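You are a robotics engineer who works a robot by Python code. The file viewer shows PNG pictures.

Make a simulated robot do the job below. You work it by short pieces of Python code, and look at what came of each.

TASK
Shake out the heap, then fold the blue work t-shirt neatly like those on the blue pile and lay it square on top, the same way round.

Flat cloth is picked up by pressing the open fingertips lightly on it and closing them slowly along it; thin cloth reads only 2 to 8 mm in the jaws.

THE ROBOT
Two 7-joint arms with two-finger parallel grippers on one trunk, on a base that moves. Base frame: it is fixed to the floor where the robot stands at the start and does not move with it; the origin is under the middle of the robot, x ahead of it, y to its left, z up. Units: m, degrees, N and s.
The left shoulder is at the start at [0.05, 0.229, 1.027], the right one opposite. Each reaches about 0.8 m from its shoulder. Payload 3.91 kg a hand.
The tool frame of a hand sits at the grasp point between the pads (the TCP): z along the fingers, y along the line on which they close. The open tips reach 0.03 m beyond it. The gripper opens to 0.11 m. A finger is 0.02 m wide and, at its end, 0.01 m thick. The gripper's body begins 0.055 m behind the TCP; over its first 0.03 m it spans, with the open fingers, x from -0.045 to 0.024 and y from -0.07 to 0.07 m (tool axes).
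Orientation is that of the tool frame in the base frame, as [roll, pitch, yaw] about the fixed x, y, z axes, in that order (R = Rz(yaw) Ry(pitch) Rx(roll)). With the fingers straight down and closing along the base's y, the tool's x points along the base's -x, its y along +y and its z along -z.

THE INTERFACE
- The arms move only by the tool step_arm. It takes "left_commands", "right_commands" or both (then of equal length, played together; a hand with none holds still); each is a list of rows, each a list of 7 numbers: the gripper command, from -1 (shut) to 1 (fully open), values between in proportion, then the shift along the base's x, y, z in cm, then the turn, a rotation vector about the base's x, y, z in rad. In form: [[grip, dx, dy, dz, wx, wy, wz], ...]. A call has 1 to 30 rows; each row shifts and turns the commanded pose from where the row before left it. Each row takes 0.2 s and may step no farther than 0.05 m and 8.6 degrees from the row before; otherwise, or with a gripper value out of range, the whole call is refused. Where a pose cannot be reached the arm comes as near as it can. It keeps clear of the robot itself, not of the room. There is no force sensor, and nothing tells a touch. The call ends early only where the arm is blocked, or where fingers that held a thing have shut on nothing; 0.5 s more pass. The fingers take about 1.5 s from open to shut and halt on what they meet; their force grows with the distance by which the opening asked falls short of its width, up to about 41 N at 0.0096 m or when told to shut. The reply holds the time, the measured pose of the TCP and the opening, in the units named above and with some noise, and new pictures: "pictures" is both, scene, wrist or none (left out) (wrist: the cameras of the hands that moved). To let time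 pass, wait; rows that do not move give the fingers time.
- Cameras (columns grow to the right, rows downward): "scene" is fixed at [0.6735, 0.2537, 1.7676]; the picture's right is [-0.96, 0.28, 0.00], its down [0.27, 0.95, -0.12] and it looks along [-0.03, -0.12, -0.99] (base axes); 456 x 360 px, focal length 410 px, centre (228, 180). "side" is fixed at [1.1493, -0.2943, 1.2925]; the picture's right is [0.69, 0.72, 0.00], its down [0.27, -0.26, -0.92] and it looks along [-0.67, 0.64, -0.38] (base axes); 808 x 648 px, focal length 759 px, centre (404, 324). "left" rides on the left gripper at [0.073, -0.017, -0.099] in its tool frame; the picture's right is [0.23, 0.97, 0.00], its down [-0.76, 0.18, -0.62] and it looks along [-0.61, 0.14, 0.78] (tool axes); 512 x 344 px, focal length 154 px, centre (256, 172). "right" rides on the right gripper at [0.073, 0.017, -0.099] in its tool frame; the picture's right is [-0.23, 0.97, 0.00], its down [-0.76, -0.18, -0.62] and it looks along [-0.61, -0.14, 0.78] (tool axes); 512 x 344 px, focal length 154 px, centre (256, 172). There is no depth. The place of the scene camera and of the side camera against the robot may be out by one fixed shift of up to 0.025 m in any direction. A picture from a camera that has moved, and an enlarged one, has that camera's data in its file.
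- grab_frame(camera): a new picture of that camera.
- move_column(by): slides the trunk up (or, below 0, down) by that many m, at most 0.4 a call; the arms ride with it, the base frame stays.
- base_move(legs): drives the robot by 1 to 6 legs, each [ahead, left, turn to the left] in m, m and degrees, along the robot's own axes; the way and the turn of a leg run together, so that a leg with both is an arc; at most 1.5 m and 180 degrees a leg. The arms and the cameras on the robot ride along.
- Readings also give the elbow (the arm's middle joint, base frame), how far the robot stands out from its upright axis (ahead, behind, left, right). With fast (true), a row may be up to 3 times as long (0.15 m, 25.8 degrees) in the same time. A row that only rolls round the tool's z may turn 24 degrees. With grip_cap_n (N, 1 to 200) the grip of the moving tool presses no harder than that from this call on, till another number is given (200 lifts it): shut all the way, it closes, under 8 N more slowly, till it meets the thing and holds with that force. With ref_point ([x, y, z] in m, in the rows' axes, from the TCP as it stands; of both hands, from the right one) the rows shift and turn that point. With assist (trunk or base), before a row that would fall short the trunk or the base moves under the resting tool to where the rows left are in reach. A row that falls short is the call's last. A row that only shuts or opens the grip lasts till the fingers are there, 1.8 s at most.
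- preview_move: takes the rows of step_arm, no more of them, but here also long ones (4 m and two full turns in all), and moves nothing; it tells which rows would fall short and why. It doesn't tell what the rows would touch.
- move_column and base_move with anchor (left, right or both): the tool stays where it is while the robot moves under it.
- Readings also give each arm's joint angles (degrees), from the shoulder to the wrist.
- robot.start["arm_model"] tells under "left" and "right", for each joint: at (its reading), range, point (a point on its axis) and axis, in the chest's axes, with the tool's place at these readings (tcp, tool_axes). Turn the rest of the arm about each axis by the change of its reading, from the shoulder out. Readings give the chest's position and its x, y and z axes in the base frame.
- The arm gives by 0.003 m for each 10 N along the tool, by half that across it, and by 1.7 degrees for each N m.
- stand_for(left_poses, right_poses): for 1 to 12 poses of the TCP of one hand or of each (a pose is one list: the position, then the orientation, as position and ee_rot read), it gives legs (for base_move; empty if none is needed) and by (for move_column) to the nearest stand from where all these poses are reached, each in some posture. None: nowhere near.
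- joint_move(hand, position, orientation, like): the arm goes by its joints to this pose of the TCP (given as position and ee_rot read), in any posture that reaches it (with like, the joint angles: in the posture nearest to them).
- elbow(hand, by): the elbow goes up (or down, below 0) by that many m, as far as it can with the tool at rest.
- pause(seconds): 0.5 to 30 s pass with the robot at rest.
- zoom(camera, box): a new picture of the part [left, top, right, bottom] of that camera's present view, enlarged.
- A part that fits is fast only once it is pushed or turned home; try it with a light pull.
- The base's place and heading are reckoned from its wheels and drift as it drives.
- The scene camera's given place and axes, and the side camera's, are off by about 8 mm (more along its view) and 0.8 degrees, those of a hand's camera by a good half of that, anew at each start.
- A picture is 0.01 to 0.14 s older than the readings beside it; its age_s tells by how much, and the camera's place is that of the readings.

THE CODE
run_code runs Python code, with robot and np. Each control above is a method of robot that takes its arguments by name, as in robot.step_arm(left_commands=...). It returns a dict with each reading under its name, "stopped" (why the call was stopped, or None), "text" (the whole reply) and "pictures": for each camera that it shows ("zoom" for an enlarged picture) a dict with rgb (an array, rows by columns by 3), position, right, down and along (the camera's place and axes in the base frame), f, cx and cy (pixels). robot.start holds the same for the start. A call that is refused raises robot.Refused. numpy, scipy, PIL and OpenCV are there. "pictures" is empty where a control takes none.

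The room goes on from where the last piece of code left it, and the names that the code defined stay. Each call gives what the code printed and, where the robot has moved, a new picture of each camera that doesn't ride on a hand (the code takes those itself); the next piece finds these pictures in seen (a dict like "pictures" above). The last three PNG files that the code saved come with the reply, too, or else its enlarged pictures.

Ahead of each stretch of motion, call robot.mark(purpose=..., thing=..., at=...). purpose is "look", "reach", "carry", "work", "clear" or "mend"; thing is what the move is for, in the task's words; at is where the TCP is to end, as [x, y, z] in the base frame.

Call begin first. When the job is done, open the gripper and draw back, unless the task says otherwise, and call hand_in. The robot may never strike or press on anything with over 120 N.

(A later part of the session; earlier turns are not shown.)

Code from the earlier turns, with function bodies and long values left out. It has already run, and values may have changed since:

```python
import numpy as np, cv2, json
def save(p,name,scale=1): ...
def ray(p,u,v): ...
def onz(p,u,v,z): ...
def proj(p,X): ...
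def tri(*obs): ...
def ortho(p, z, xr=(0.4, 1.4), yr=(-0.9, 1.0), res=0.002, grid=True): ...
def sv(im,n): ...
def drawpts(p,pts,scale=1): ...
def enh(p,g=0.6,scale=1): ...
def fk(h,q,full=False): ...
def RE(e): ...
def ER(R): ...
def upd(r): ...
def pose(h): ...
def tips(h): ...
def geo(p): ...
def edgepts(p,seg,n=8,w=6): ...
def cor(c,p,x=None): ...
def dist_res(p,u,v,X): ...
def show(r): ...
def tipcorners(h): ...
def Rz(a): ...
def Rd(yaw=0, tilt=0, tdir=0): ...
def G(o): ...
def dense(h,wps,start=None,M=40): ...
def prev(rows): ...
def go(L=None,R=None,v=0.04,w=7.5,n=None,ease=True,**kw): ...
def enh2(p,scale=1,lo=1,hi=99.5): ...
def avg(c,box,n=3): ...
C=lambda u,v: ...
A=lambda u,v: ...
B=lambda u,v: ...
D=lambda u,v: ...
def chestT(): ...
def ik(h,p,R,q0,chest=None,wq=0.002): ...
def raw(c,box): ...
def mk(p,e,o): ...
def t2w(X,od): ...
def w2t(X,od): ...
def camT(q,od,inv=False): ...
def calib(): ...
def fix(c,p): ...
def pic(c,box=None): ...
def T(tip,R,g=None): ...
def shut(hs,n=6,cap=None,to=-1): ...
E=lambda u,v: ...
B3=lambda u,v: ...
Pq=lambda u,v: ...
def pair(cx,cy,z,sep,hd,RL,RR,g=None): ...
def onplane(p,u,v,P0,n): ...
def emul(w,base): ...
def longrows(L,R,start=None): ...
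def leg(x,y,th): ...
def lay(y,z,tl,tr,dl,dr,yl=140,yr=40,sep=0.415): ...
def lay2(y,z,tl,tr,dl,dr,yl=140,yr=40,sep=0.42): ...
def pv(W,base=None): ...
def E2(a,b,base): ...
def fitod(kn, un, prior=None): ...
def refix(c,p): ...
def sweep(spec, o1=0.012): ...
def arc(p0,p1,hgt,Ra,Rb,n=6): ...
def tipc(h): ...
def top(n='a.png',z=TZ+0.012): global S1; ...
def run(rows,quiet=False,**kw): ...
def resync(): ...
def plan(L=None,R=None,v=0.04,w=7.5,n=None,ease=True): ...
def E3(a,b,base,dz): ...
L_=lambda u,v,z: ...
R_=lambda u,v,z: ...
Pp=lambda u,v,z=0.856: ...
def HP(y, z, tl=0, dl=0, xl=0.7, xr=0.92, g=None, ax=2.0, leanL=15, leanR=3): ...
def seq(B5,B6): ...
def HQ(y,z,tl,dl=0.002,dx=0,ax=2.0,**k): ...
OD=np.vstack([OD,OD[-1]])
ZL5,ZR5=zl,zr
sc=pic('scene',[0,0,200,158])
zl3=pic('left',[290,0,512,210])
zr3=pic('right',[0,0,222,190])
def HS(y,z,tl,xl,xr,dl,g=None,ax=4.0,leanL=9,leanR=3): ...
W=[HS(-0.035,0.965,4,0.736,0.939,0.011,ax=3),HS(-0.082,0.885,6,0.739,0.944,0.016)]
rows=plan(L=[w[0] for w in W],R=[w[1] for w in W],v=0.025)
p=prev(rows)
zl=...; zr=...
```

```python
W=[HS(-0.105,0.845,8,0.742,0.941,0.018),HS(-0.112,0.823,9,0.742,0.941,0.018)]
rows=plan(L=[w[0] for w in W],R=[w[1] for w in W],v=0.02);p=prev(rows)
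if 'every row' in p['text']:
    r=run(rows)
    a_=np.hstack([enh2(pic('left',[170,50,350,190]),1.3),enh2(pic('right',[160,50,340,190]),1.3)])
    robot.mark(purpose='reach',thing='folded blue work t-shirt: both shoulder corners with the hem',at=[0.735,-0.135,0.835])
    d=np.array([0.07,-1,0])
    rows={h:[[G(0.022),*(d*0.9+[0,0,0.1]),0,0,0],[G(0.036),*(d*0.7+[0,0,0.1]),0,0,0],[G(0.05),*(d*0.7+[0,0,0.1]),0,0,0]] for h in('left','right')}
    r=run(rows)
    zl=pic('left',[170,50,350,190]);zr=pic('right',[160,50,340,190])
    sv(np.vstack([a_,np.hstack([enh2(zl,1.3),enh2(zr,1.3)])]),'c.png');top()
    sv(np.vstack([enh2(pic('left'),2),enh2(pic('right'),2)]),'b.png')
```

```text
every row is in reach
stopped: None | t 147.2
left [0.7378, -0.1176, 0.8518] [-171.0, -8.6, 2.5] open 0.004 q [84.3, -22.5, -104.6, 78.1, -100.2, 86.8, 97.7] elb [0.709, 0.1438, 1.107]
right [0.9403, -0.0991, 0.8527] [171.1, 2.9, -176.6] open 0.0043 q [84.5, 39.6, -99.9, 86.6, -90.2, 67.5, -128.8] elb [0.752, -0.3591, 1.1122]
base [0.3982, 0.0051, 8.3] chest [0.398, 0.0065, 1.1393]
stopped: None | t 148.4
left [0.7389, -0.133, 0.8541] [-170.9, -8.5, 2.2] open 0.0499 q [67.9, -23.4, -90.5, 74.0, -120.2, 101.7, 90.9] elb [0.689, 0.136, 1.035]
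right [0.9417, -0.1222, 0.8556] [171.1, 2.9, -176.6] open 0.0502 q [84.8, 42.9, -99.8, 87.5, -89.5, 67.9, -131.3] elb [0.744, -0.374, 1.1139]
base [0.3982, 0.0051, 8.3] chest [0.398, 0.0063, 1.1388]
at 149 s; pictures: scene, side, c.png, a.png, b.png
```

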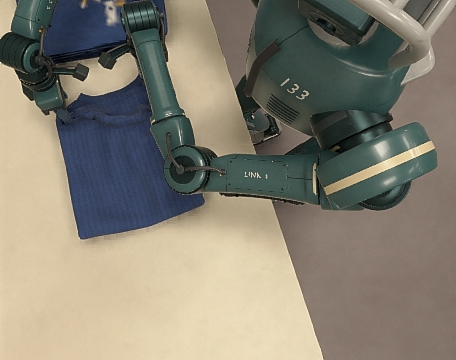

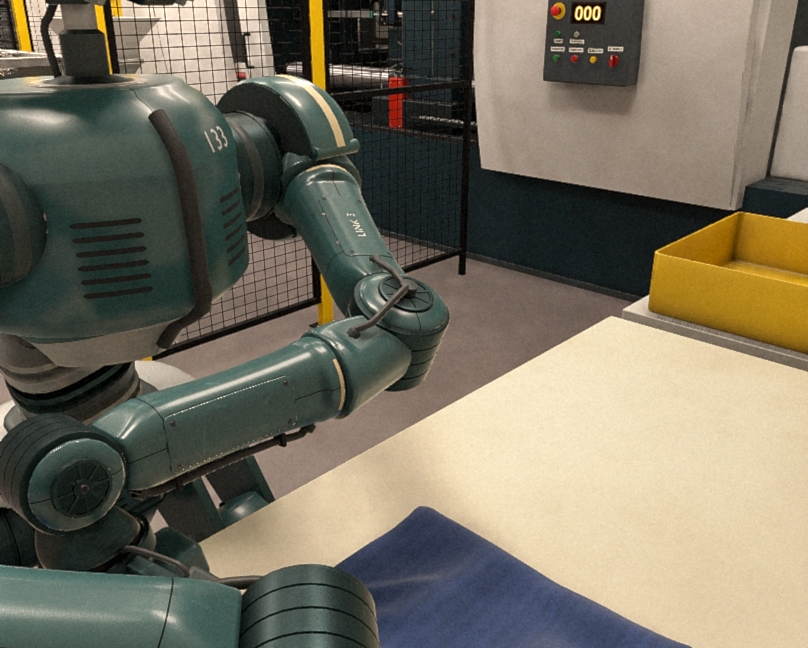

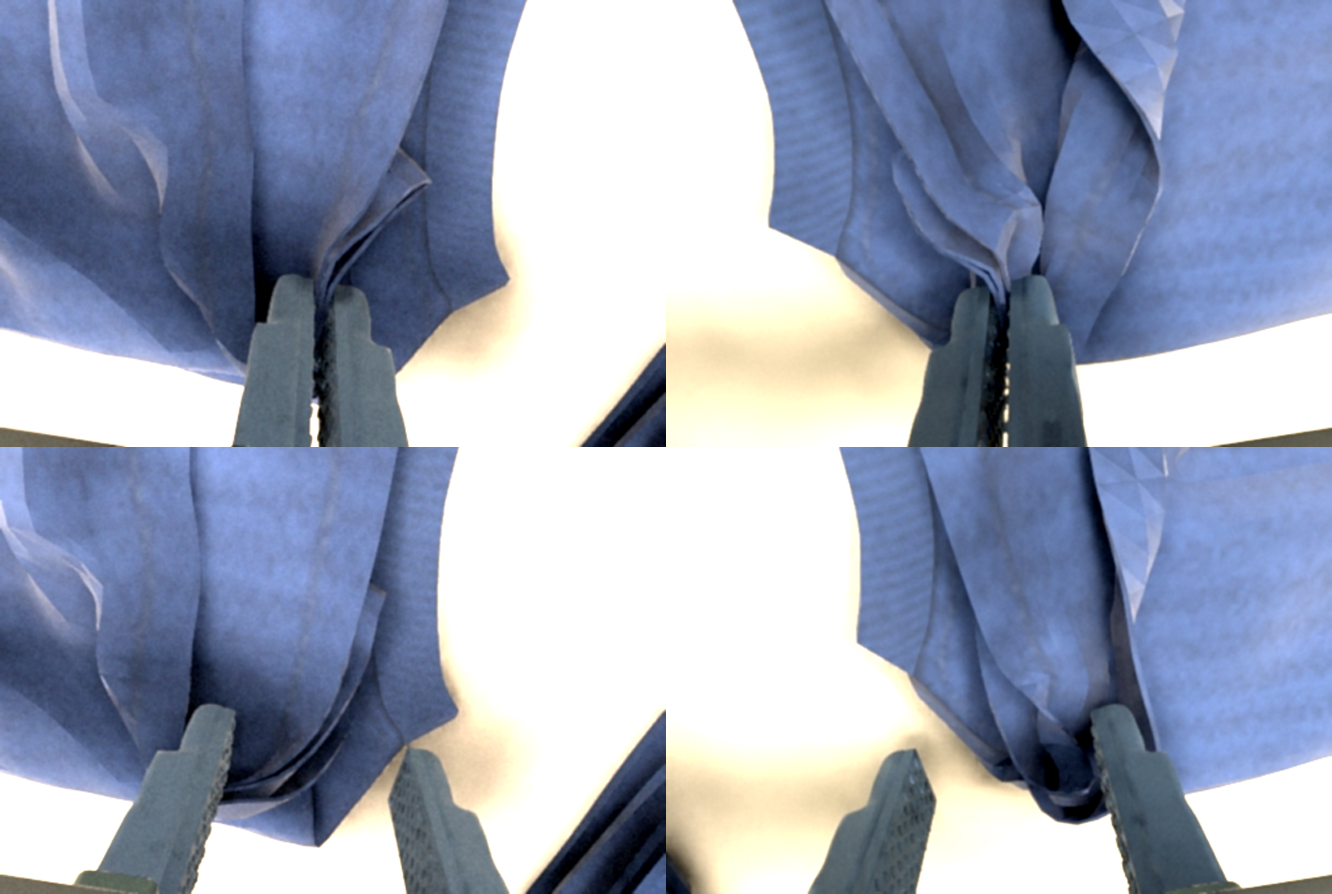

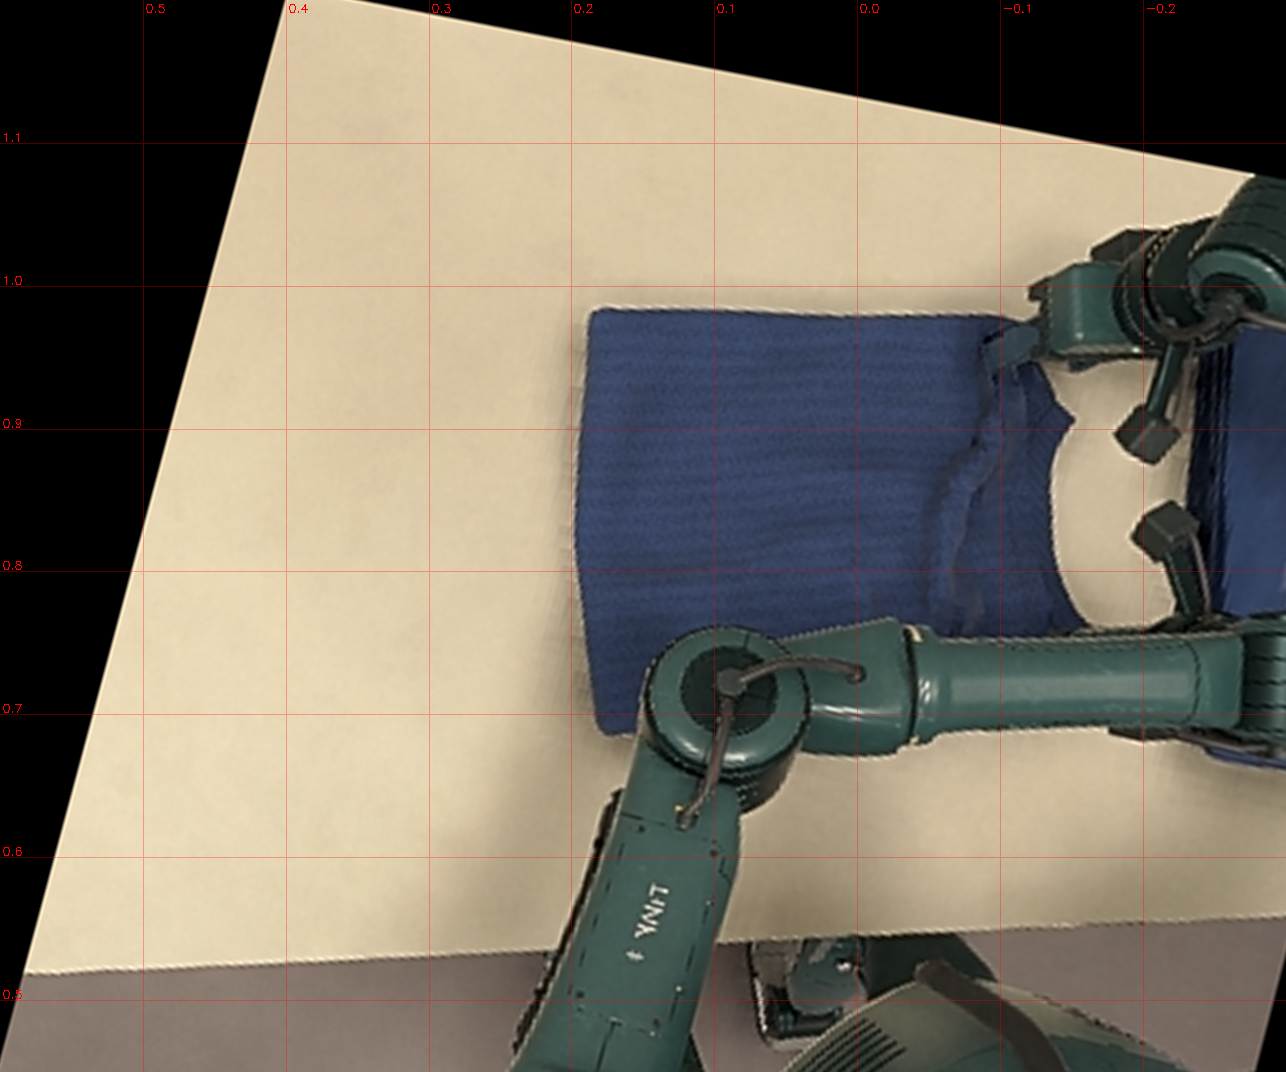

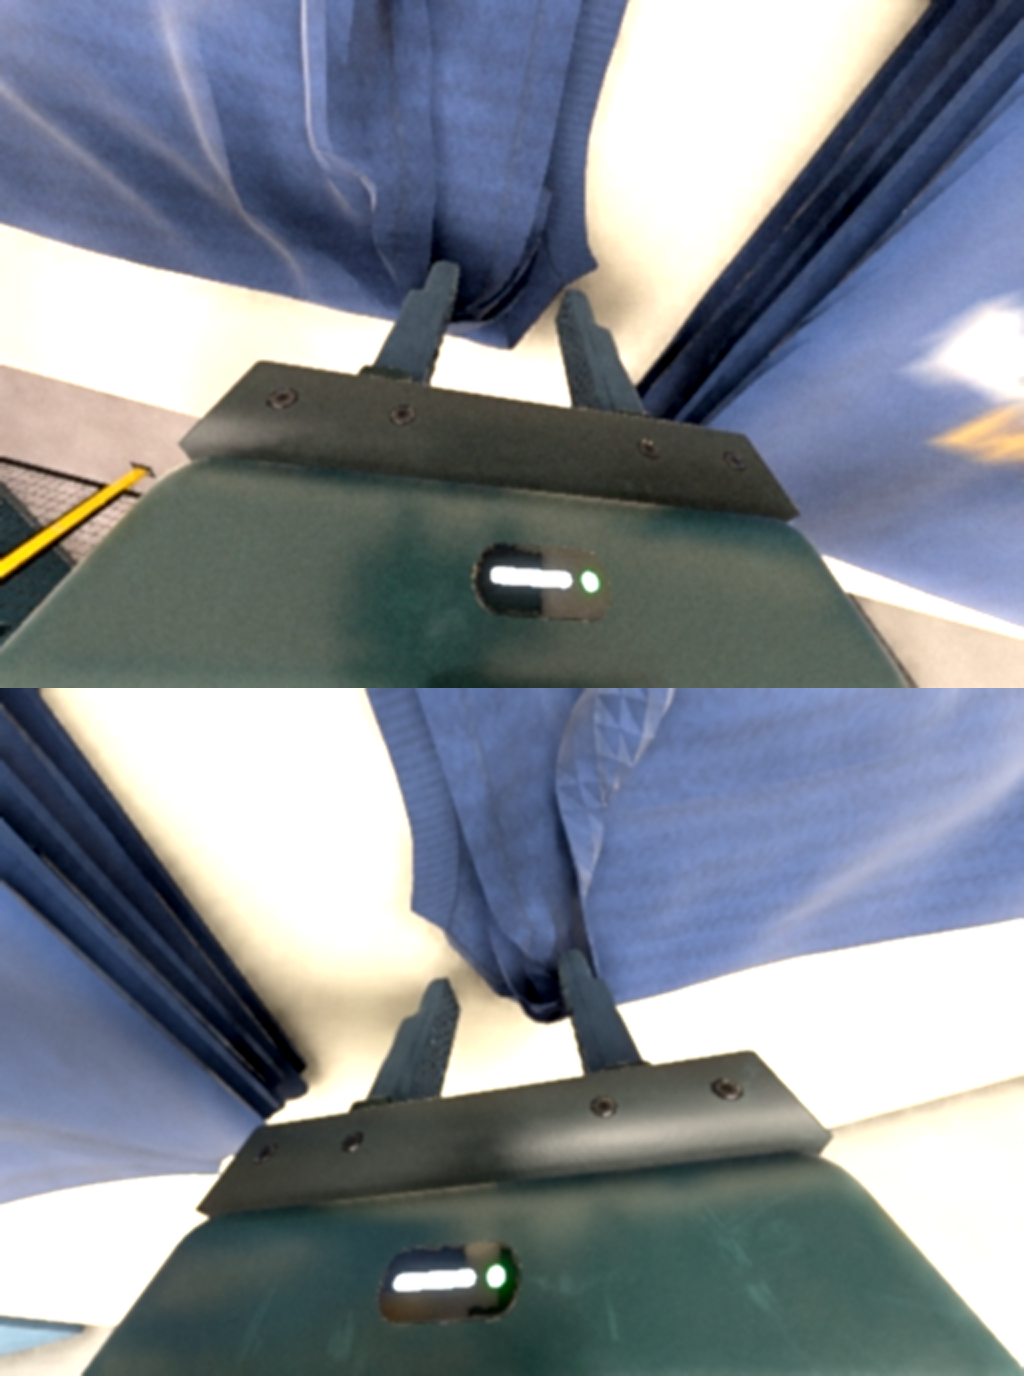

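```python
sc=avg('scene',[50,80,170,175]);sv(enh2(sc,2.8),'a.png')
zl=pic('left',[120,0,330,180]);zr=pic('right',[180,0,390,180]);sv(enh2(zl,2.6),'b.png');sv(enh2(zr,2.6),'c.png')
```

```text
at 149 s; pictures: a.png, b.png, c.png
```

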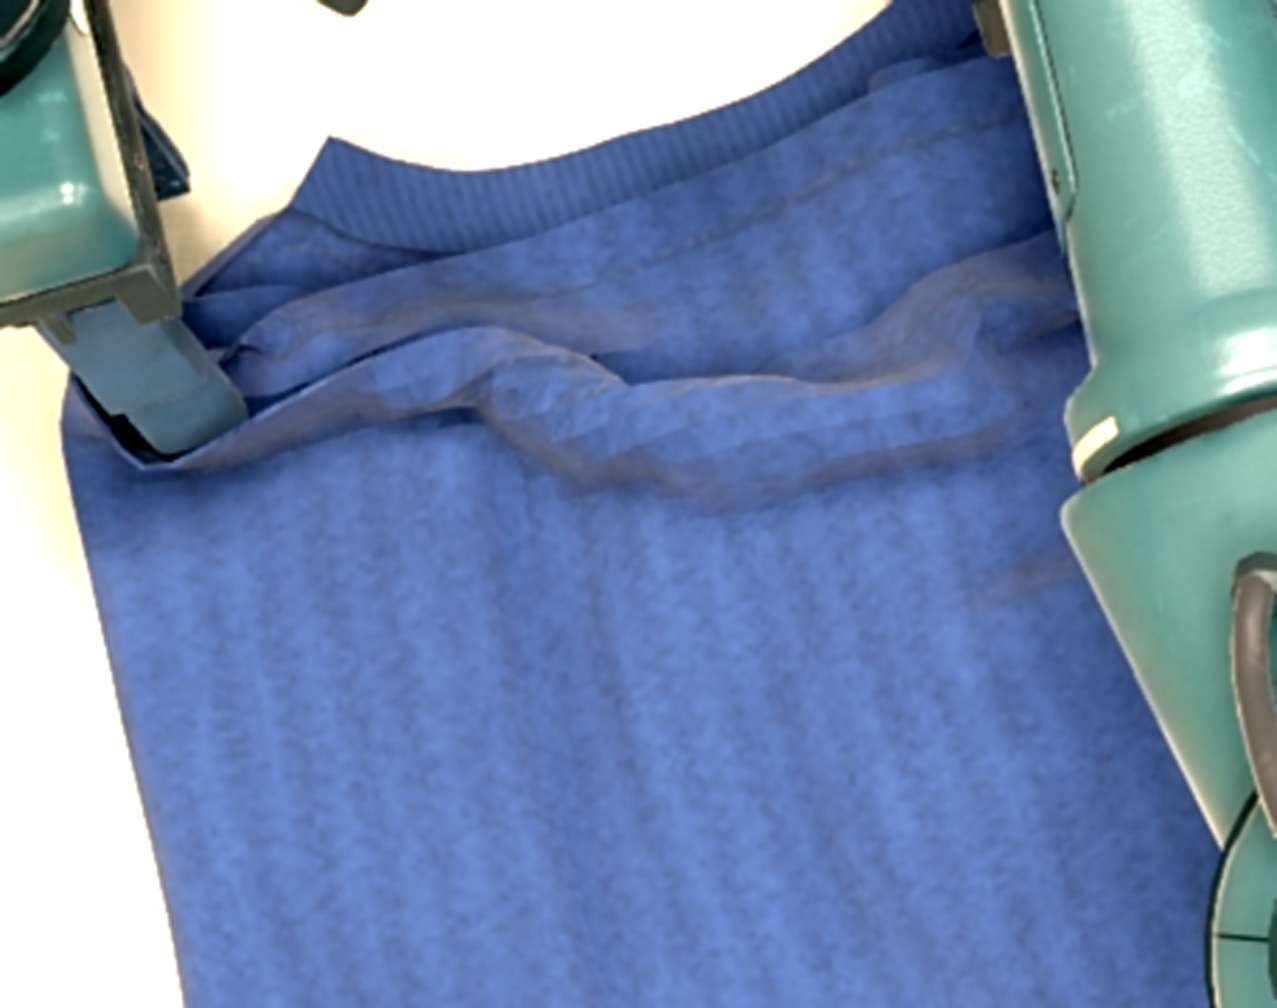

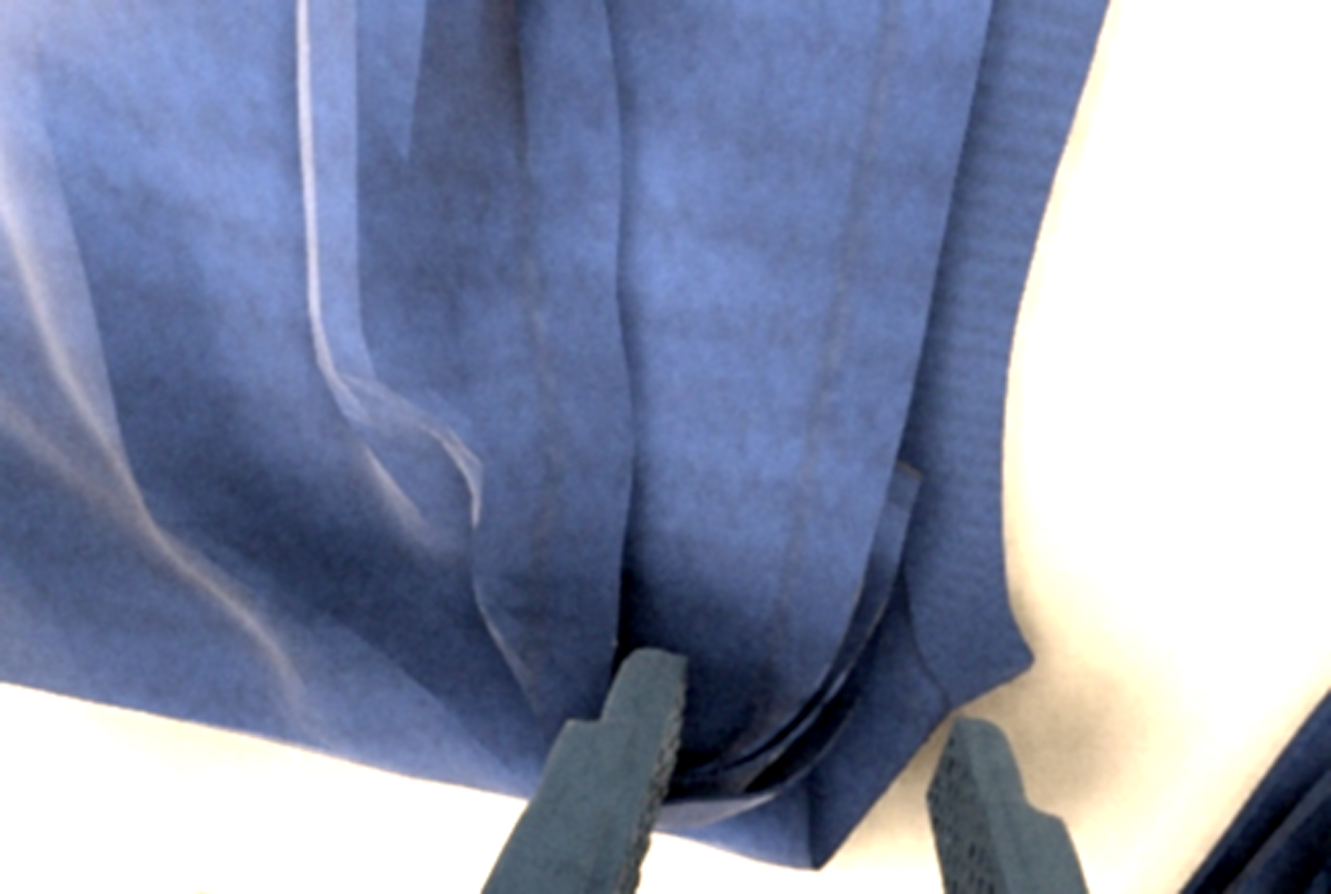

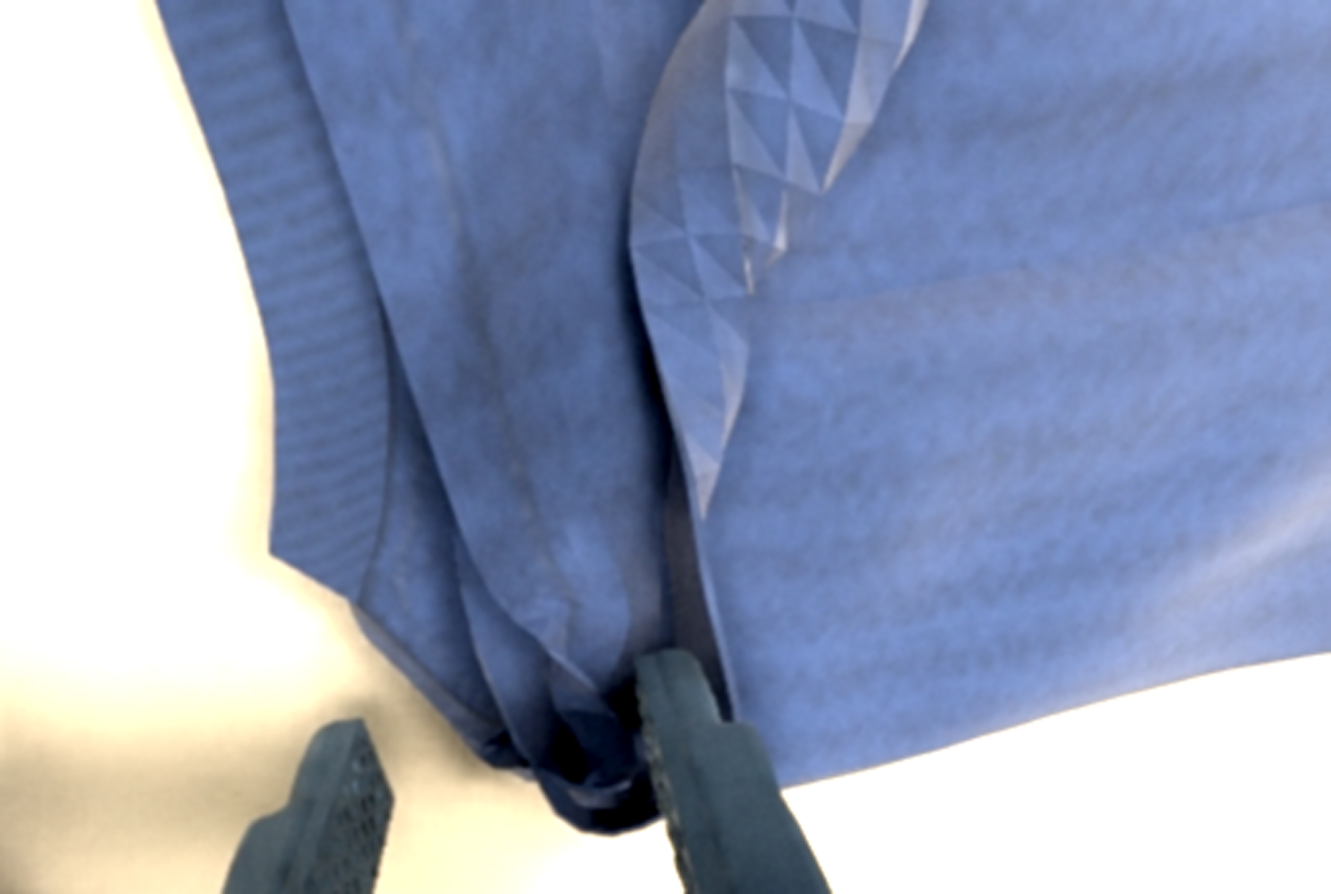

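```python
resync()
robot.mark(purpose='mend',thing='top layer of the hem of the blue work t-shirt',at=[0.84,-0.07,0.905])
pL,RL=pose('left');pR,RR=pose('right')
W=HS(-0.01,0.885,2,0.70,0.90,0.0,g=G(0.035),leanL=14)
rows=plan(L=[(pL+[0,0.004,0.035],RL),W[0]],R=[(pR+[0,0.0,0.035],RR),W[1]],v=0.03);p=prev(rows)
if 'every row' in p['text']:
    r=run(rows)
    r=upd(robot.base_move(legs=[leg(0.40,-0.058,8.3)]));show(r);resync();EP=6;OD=np.vstack([OD,OD[-1]])
    top();zl=pic('left');zr=pic('right');sv(np.vstack([enh2(zl,2),enh2(zr,2)]),'c.png')
    sc=avg('scene',[50,80,170,175]);sv(enh2(sc,2.8),'b.png')
```

```text
every row is in reach
stopped: None | t 150.7
left [0.6929, -0.0111, 0.9143] [-178.2, -14.2, 3.8] open 0.0341 q [82.7, 1.4, -93.1, 117.6, -110.6, 97.4, 111.4] elb [0.7219, 0.271, 1.099]
right [0.8985, -0.0109, 0.9152] [177.8, 3.1, -176.1] open 0.0363 q [92.1, 27.1, -99.0, 91.4, -90.4, 78.7, -111.4] elb [0.7791, -0.2961, 1.1459]
base [0.3982, 0.005, 8.3] chest [0.398, 0.0064, 1.139]
stopped: None | t 152.1
left [0.6943, -0.0727, 0.9142] [-178.2, -14.2, 3.8] open 0.0341 q [82.7, 1.3, -93.1, 117.4, -110.5, 97.5, 111.3] elb [0.7229, 0.2091, 1.099]
right [0.8997, -0.0727, 0.9153] [177.7, 3.1, -176.1] open 0.0363 q [92.1, 27.1, -99.0, 91.4, -90.3, 78.7, -111.5] elb [0.7801, -0.3581, 1.146]
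base [0.4001, -0.0559, 8.3] chest [0.3989, -0.055, 1.1393]
at 152 s; pictures: scene, side, a.png, c.png, b.png
```

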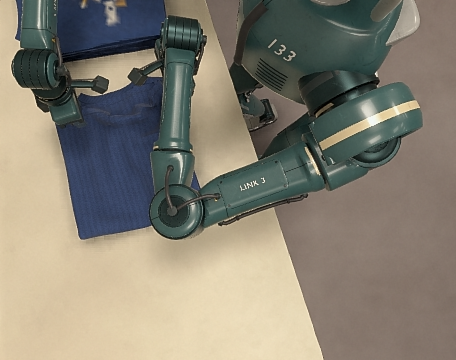

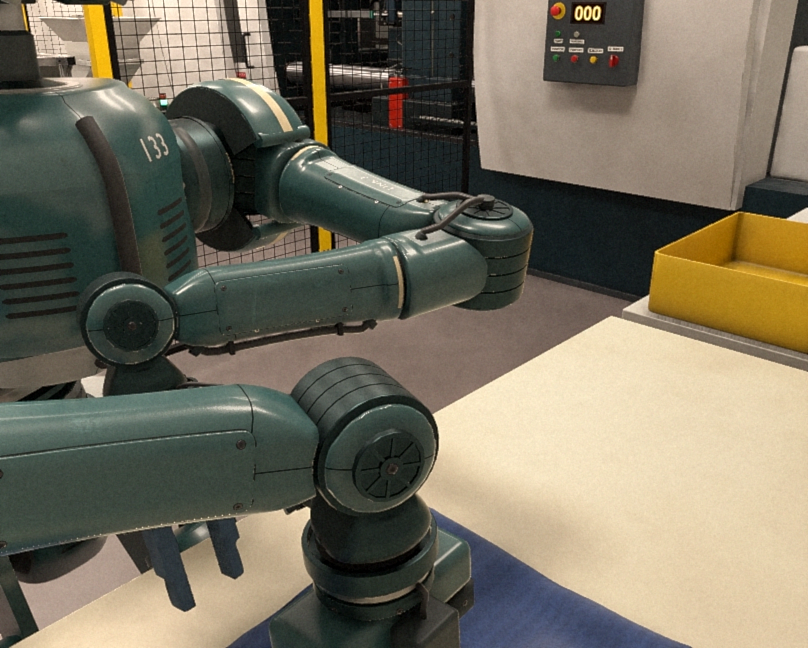

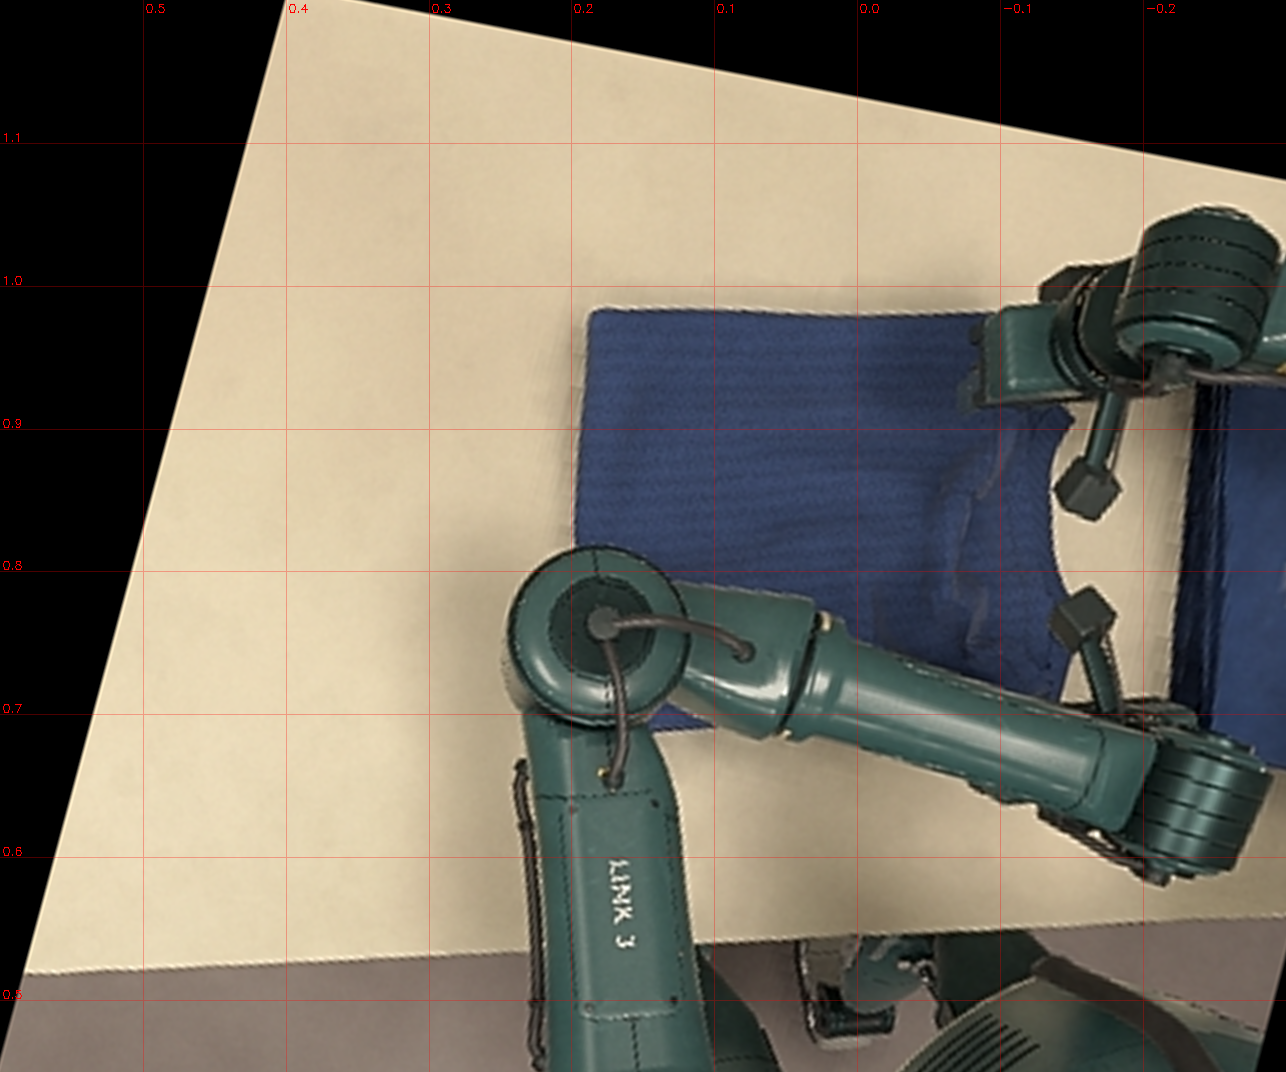

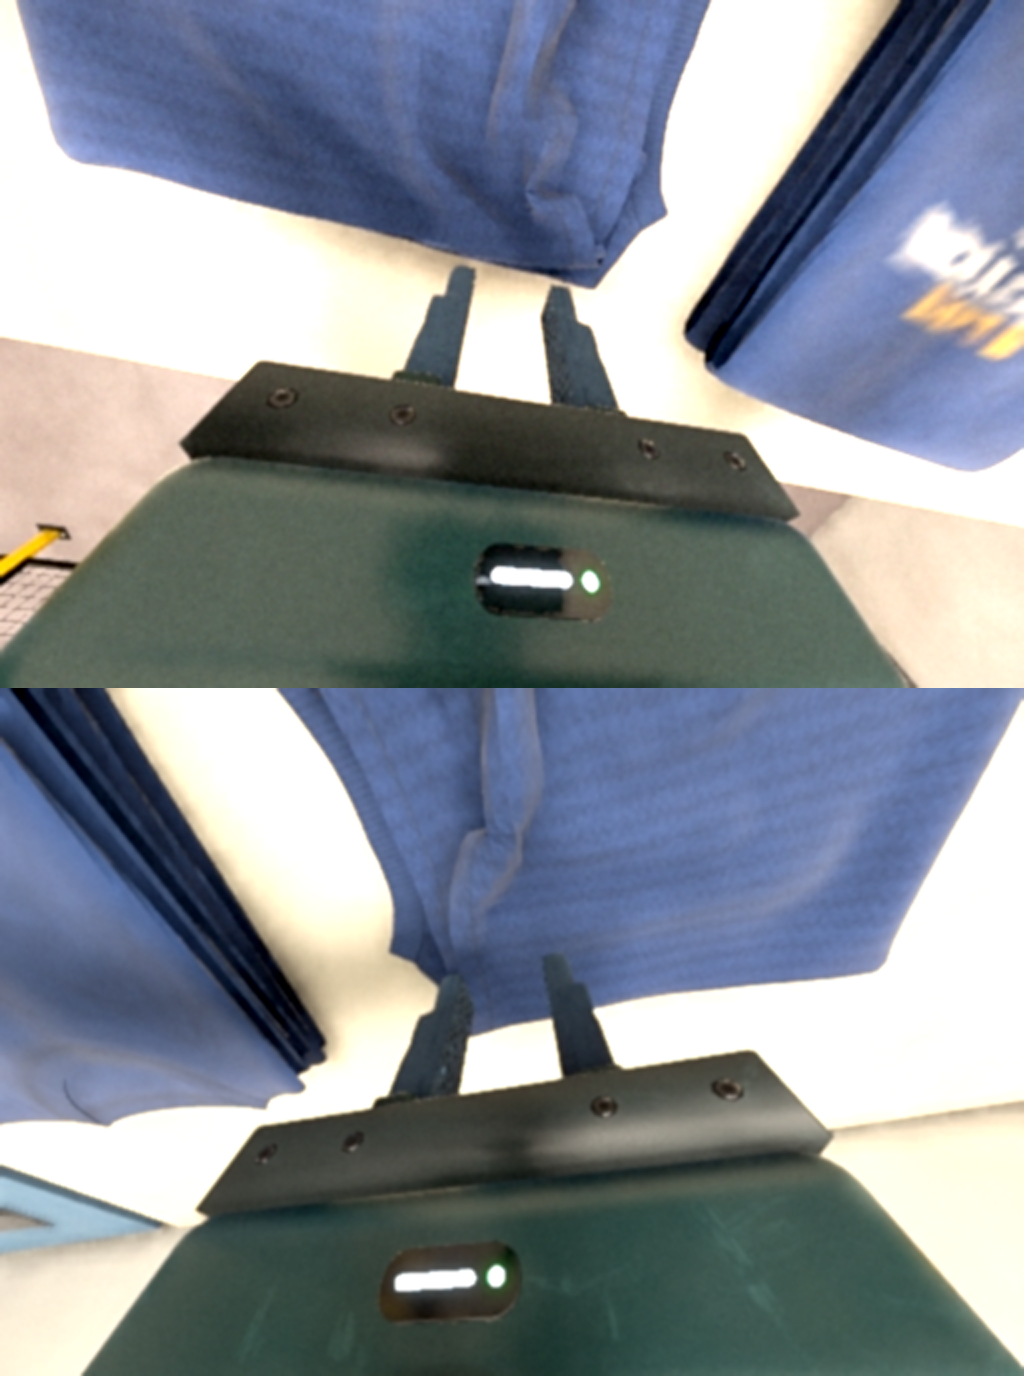

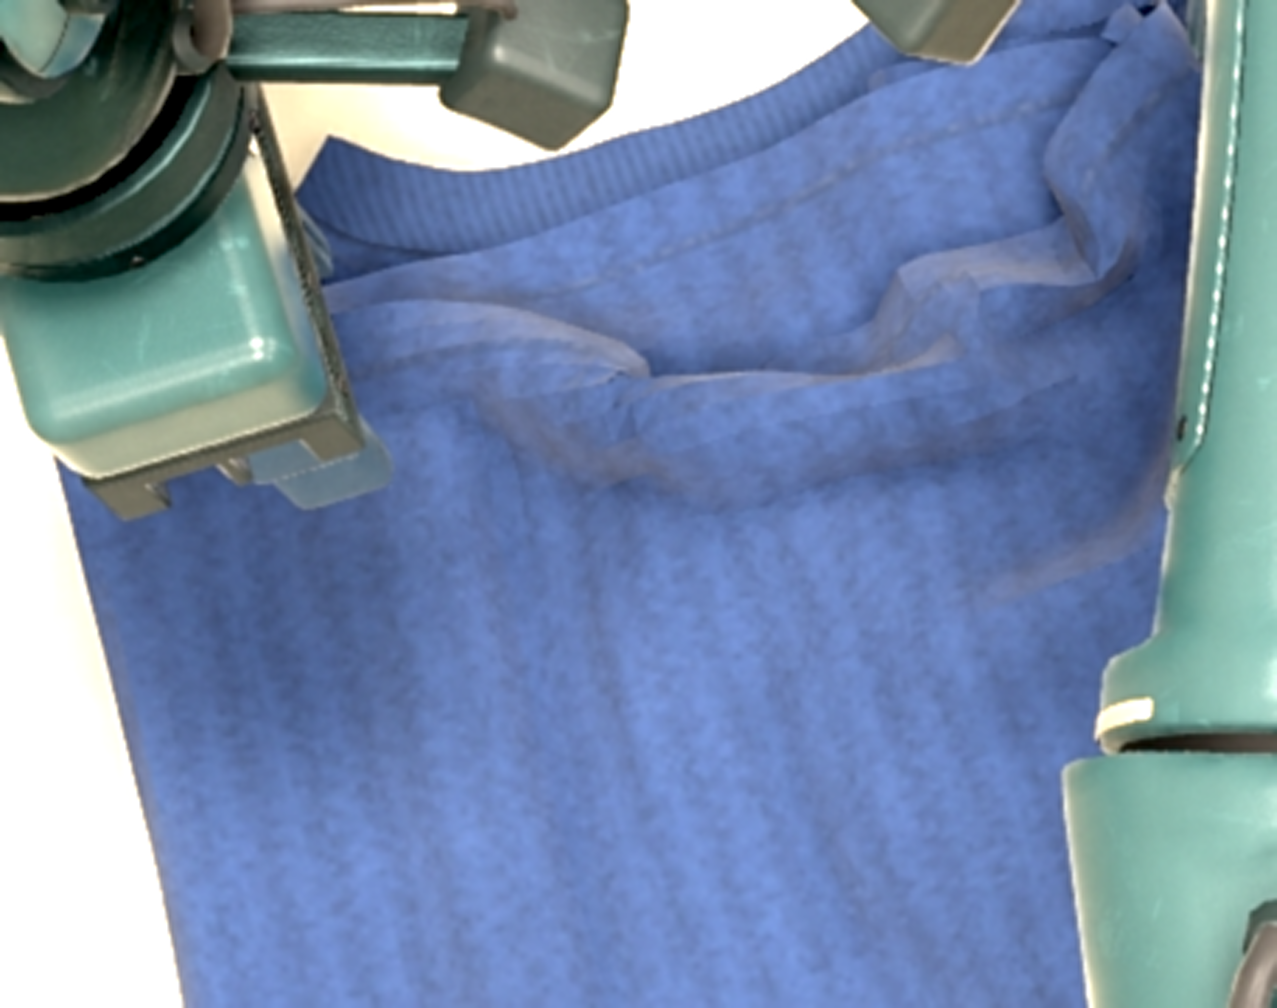

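```python
zl3=pic('left',[200,0,350,150]);zr3=pic('right',[180,0,330,180]);sv(enh2(zl3,2.6),'b.png');sv(enh2(zr3,2.6),'c.png')
un=[[('scene',sc['raw'],329/2.8,137/2.8),('right',zr['raw'],391/2,263/2)],
    [('scene',sc['raw'],648/2.8,377/2.8),('right',zr['raw'],485/2,143/2)],
    [('scene',sc['raw'],1100/2.8,278/2.8),('left',zl['raw'],527/2,191/2)],
    [('scene',sc['raw'],1143/2.8,10/2.8),('left',zl['raw'],600/2,261/2)],
    [('scene',sc['raw'],872/2.8,80/2.8),('left',zl['raw'],643/2,153/2)]]
ss=pic('side',[130,520,260,624]);sv(drawpts(ss,[(t,'') for t in tips('left')],1.2),'a.png')
for ob in un: print(tri(*[(fix(c,p),u,v) for c,p,u,v in ob]))
```

```text
(array([ 0.9065, -0.1512,  0.8131]), [0.0006, 0.0006])
(array([ 0.8455, -0.0711,  0.8363]), [0.0005, 0.0005])
(array([ 0.7479, -0.0681,  0.8341]), [0.0033, 0.0033])
(array([ 0.7242, -0.1371,  0.8005]), [0.0021, 0.0021])
(array([ 0.7771, -0.1081,  0.8766]), [0.0003, 0.0003])
at 152 s; pictures: b.png, c.png, a.png
```

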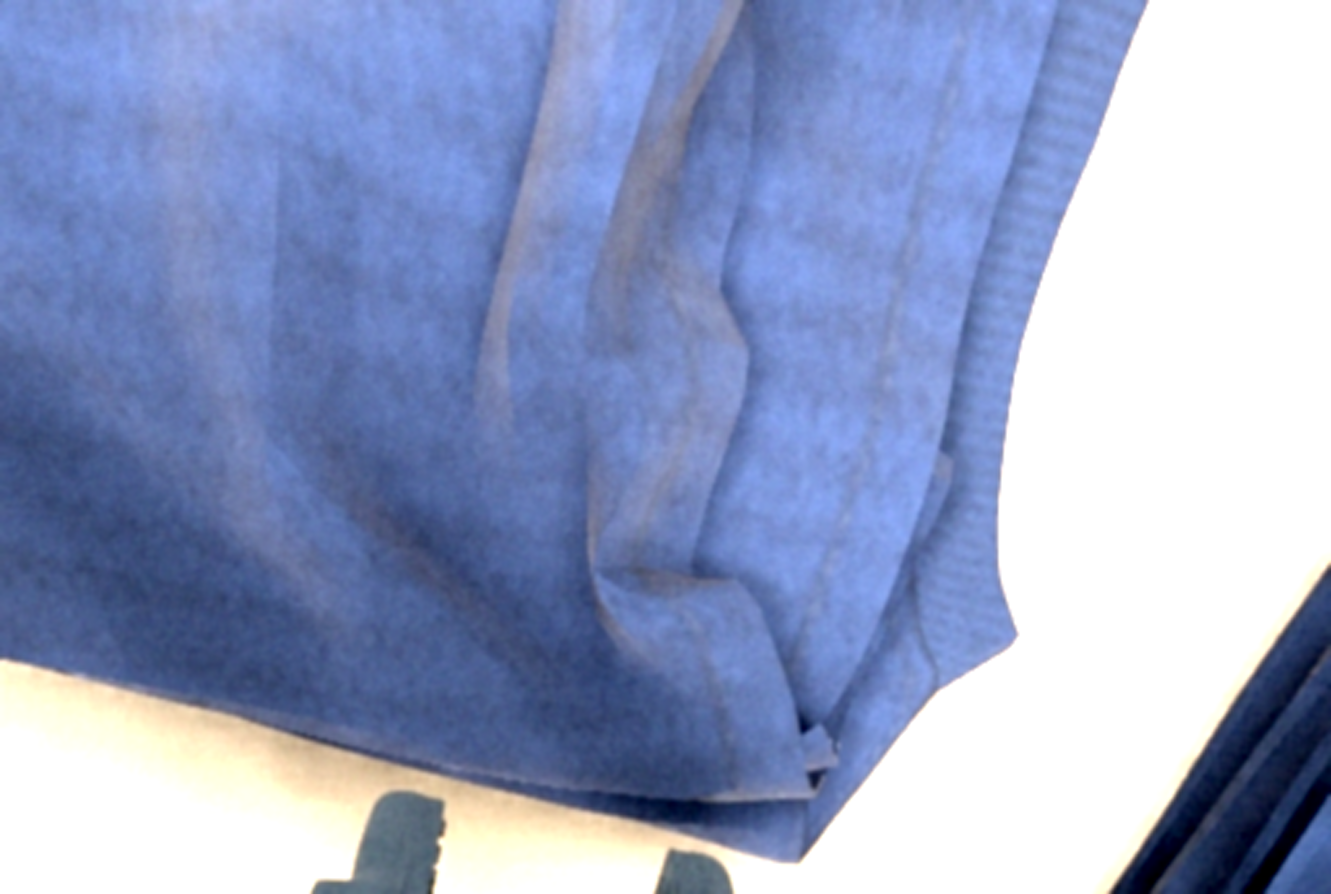

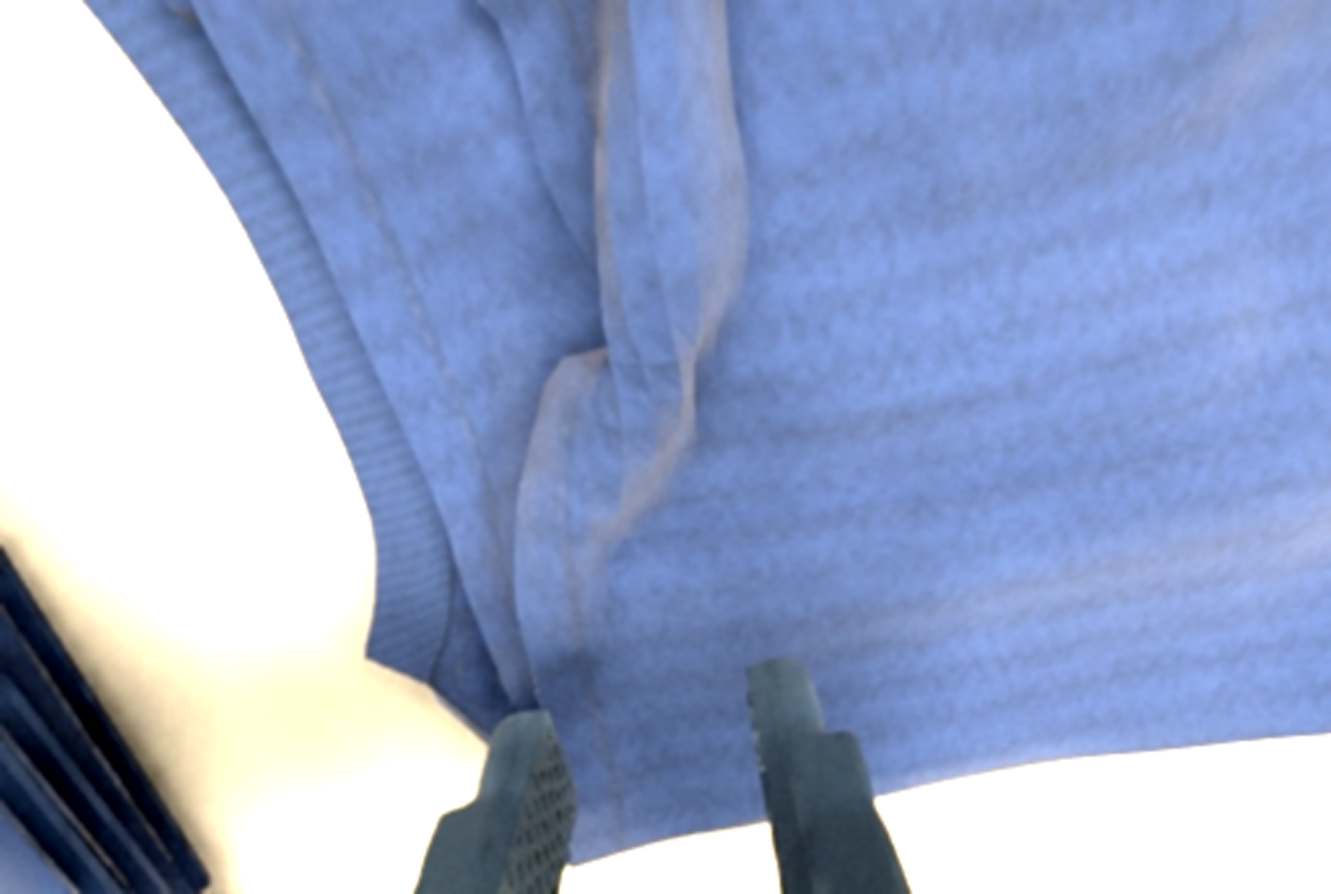

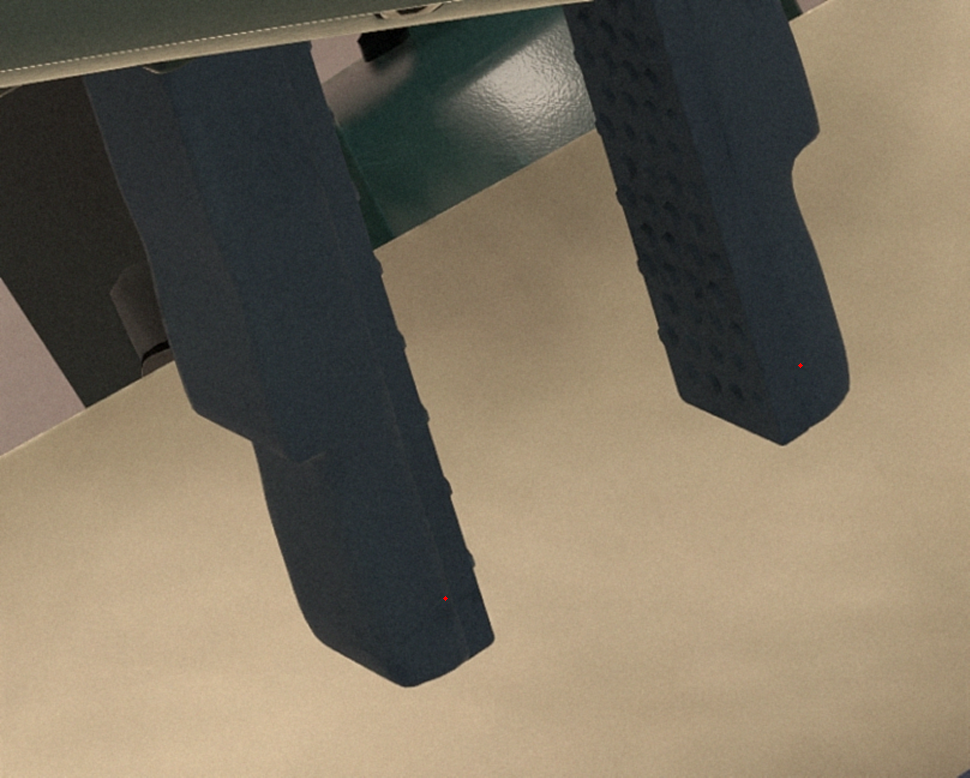

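```python
Rl=Rd(183,8,3);pR,RR=pose('right')
robot.mark(purpose='mend',thing='top layer of the hem of the blue work t-shirt',at=T([0.812,-0.064,0.829],Rl)[0].tolist())
rows=plan(L=[T([0.80,-0.066,0.872],Rl,G(0.044)),T([0.812,-0.064,0.829],Rl,G(0.044))],R=[(np.array([1.0,-0.10,0.915]),Rd(4,10,0),G(0.05)),(np.array([1.01,-0.11,0.915]),Rd(4,10,0),G(0.05))],v=0.025)
p=prev(rows)
if 'every row' in p['text']:
    r=run(rows)
    a_=enh2(pic('left',[170,50,350,190]),1.3)
    r=run({'left':[[-1,0,0,0,0,0,0]]})
    b_=enh2(pic('left',[170,50,350,190]),1.3);sv(np.hstack([a_,b_]),'a.png');sv(enh2(pic('right'),2.2),'b.png')
```

```text
every row is in reach
stopped: None | t 154.2
left [0.808, -0.0646, 0.859] [-179.7, -7.9, 3.0] open 0.045 q [78.0, 4.5, -94.0, 92.8, -110.1, 85.3, 84.7] elb [0.7169, 0.2248, 1.0728]
right [1.0106, -0.1102, 0.9148] [-179.4, 10.0, -175.9] open 0.0508 q [91.1, 23.4, -99.3, 69.4, -94.1, 76.2, -128.8] elb [0.7851, -0.338, 1.1419]
base [0.4001, -0.0562, 8.3] chest [0.399, -0.0554, 1.1393]
stopped: None | t 155.4
left [0.808, -0.0645, 0.8591] [-179.7, -7.9, 3.0] open 0.0022 q [78.0, 4.5, -93.9, 92.8, -110.1, 85.3, 84.7] elb [0.7169, 0.2248, 1.0728]
right [1.0106, -0.1101, 0.9147] [-179.4, 10.0, -175.9] open 0.0508 q [91.1, 23.4, -99.3, 69.3, -94.1, 76.2, -128.8] elb [0.7851, -0.338, 1.1419]
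base [0.4001, -0.0562, 8.3] chest [0.399, -0.0555, 1.1393]
at 155 s; pictures: scene, side, a.png, b.png
```

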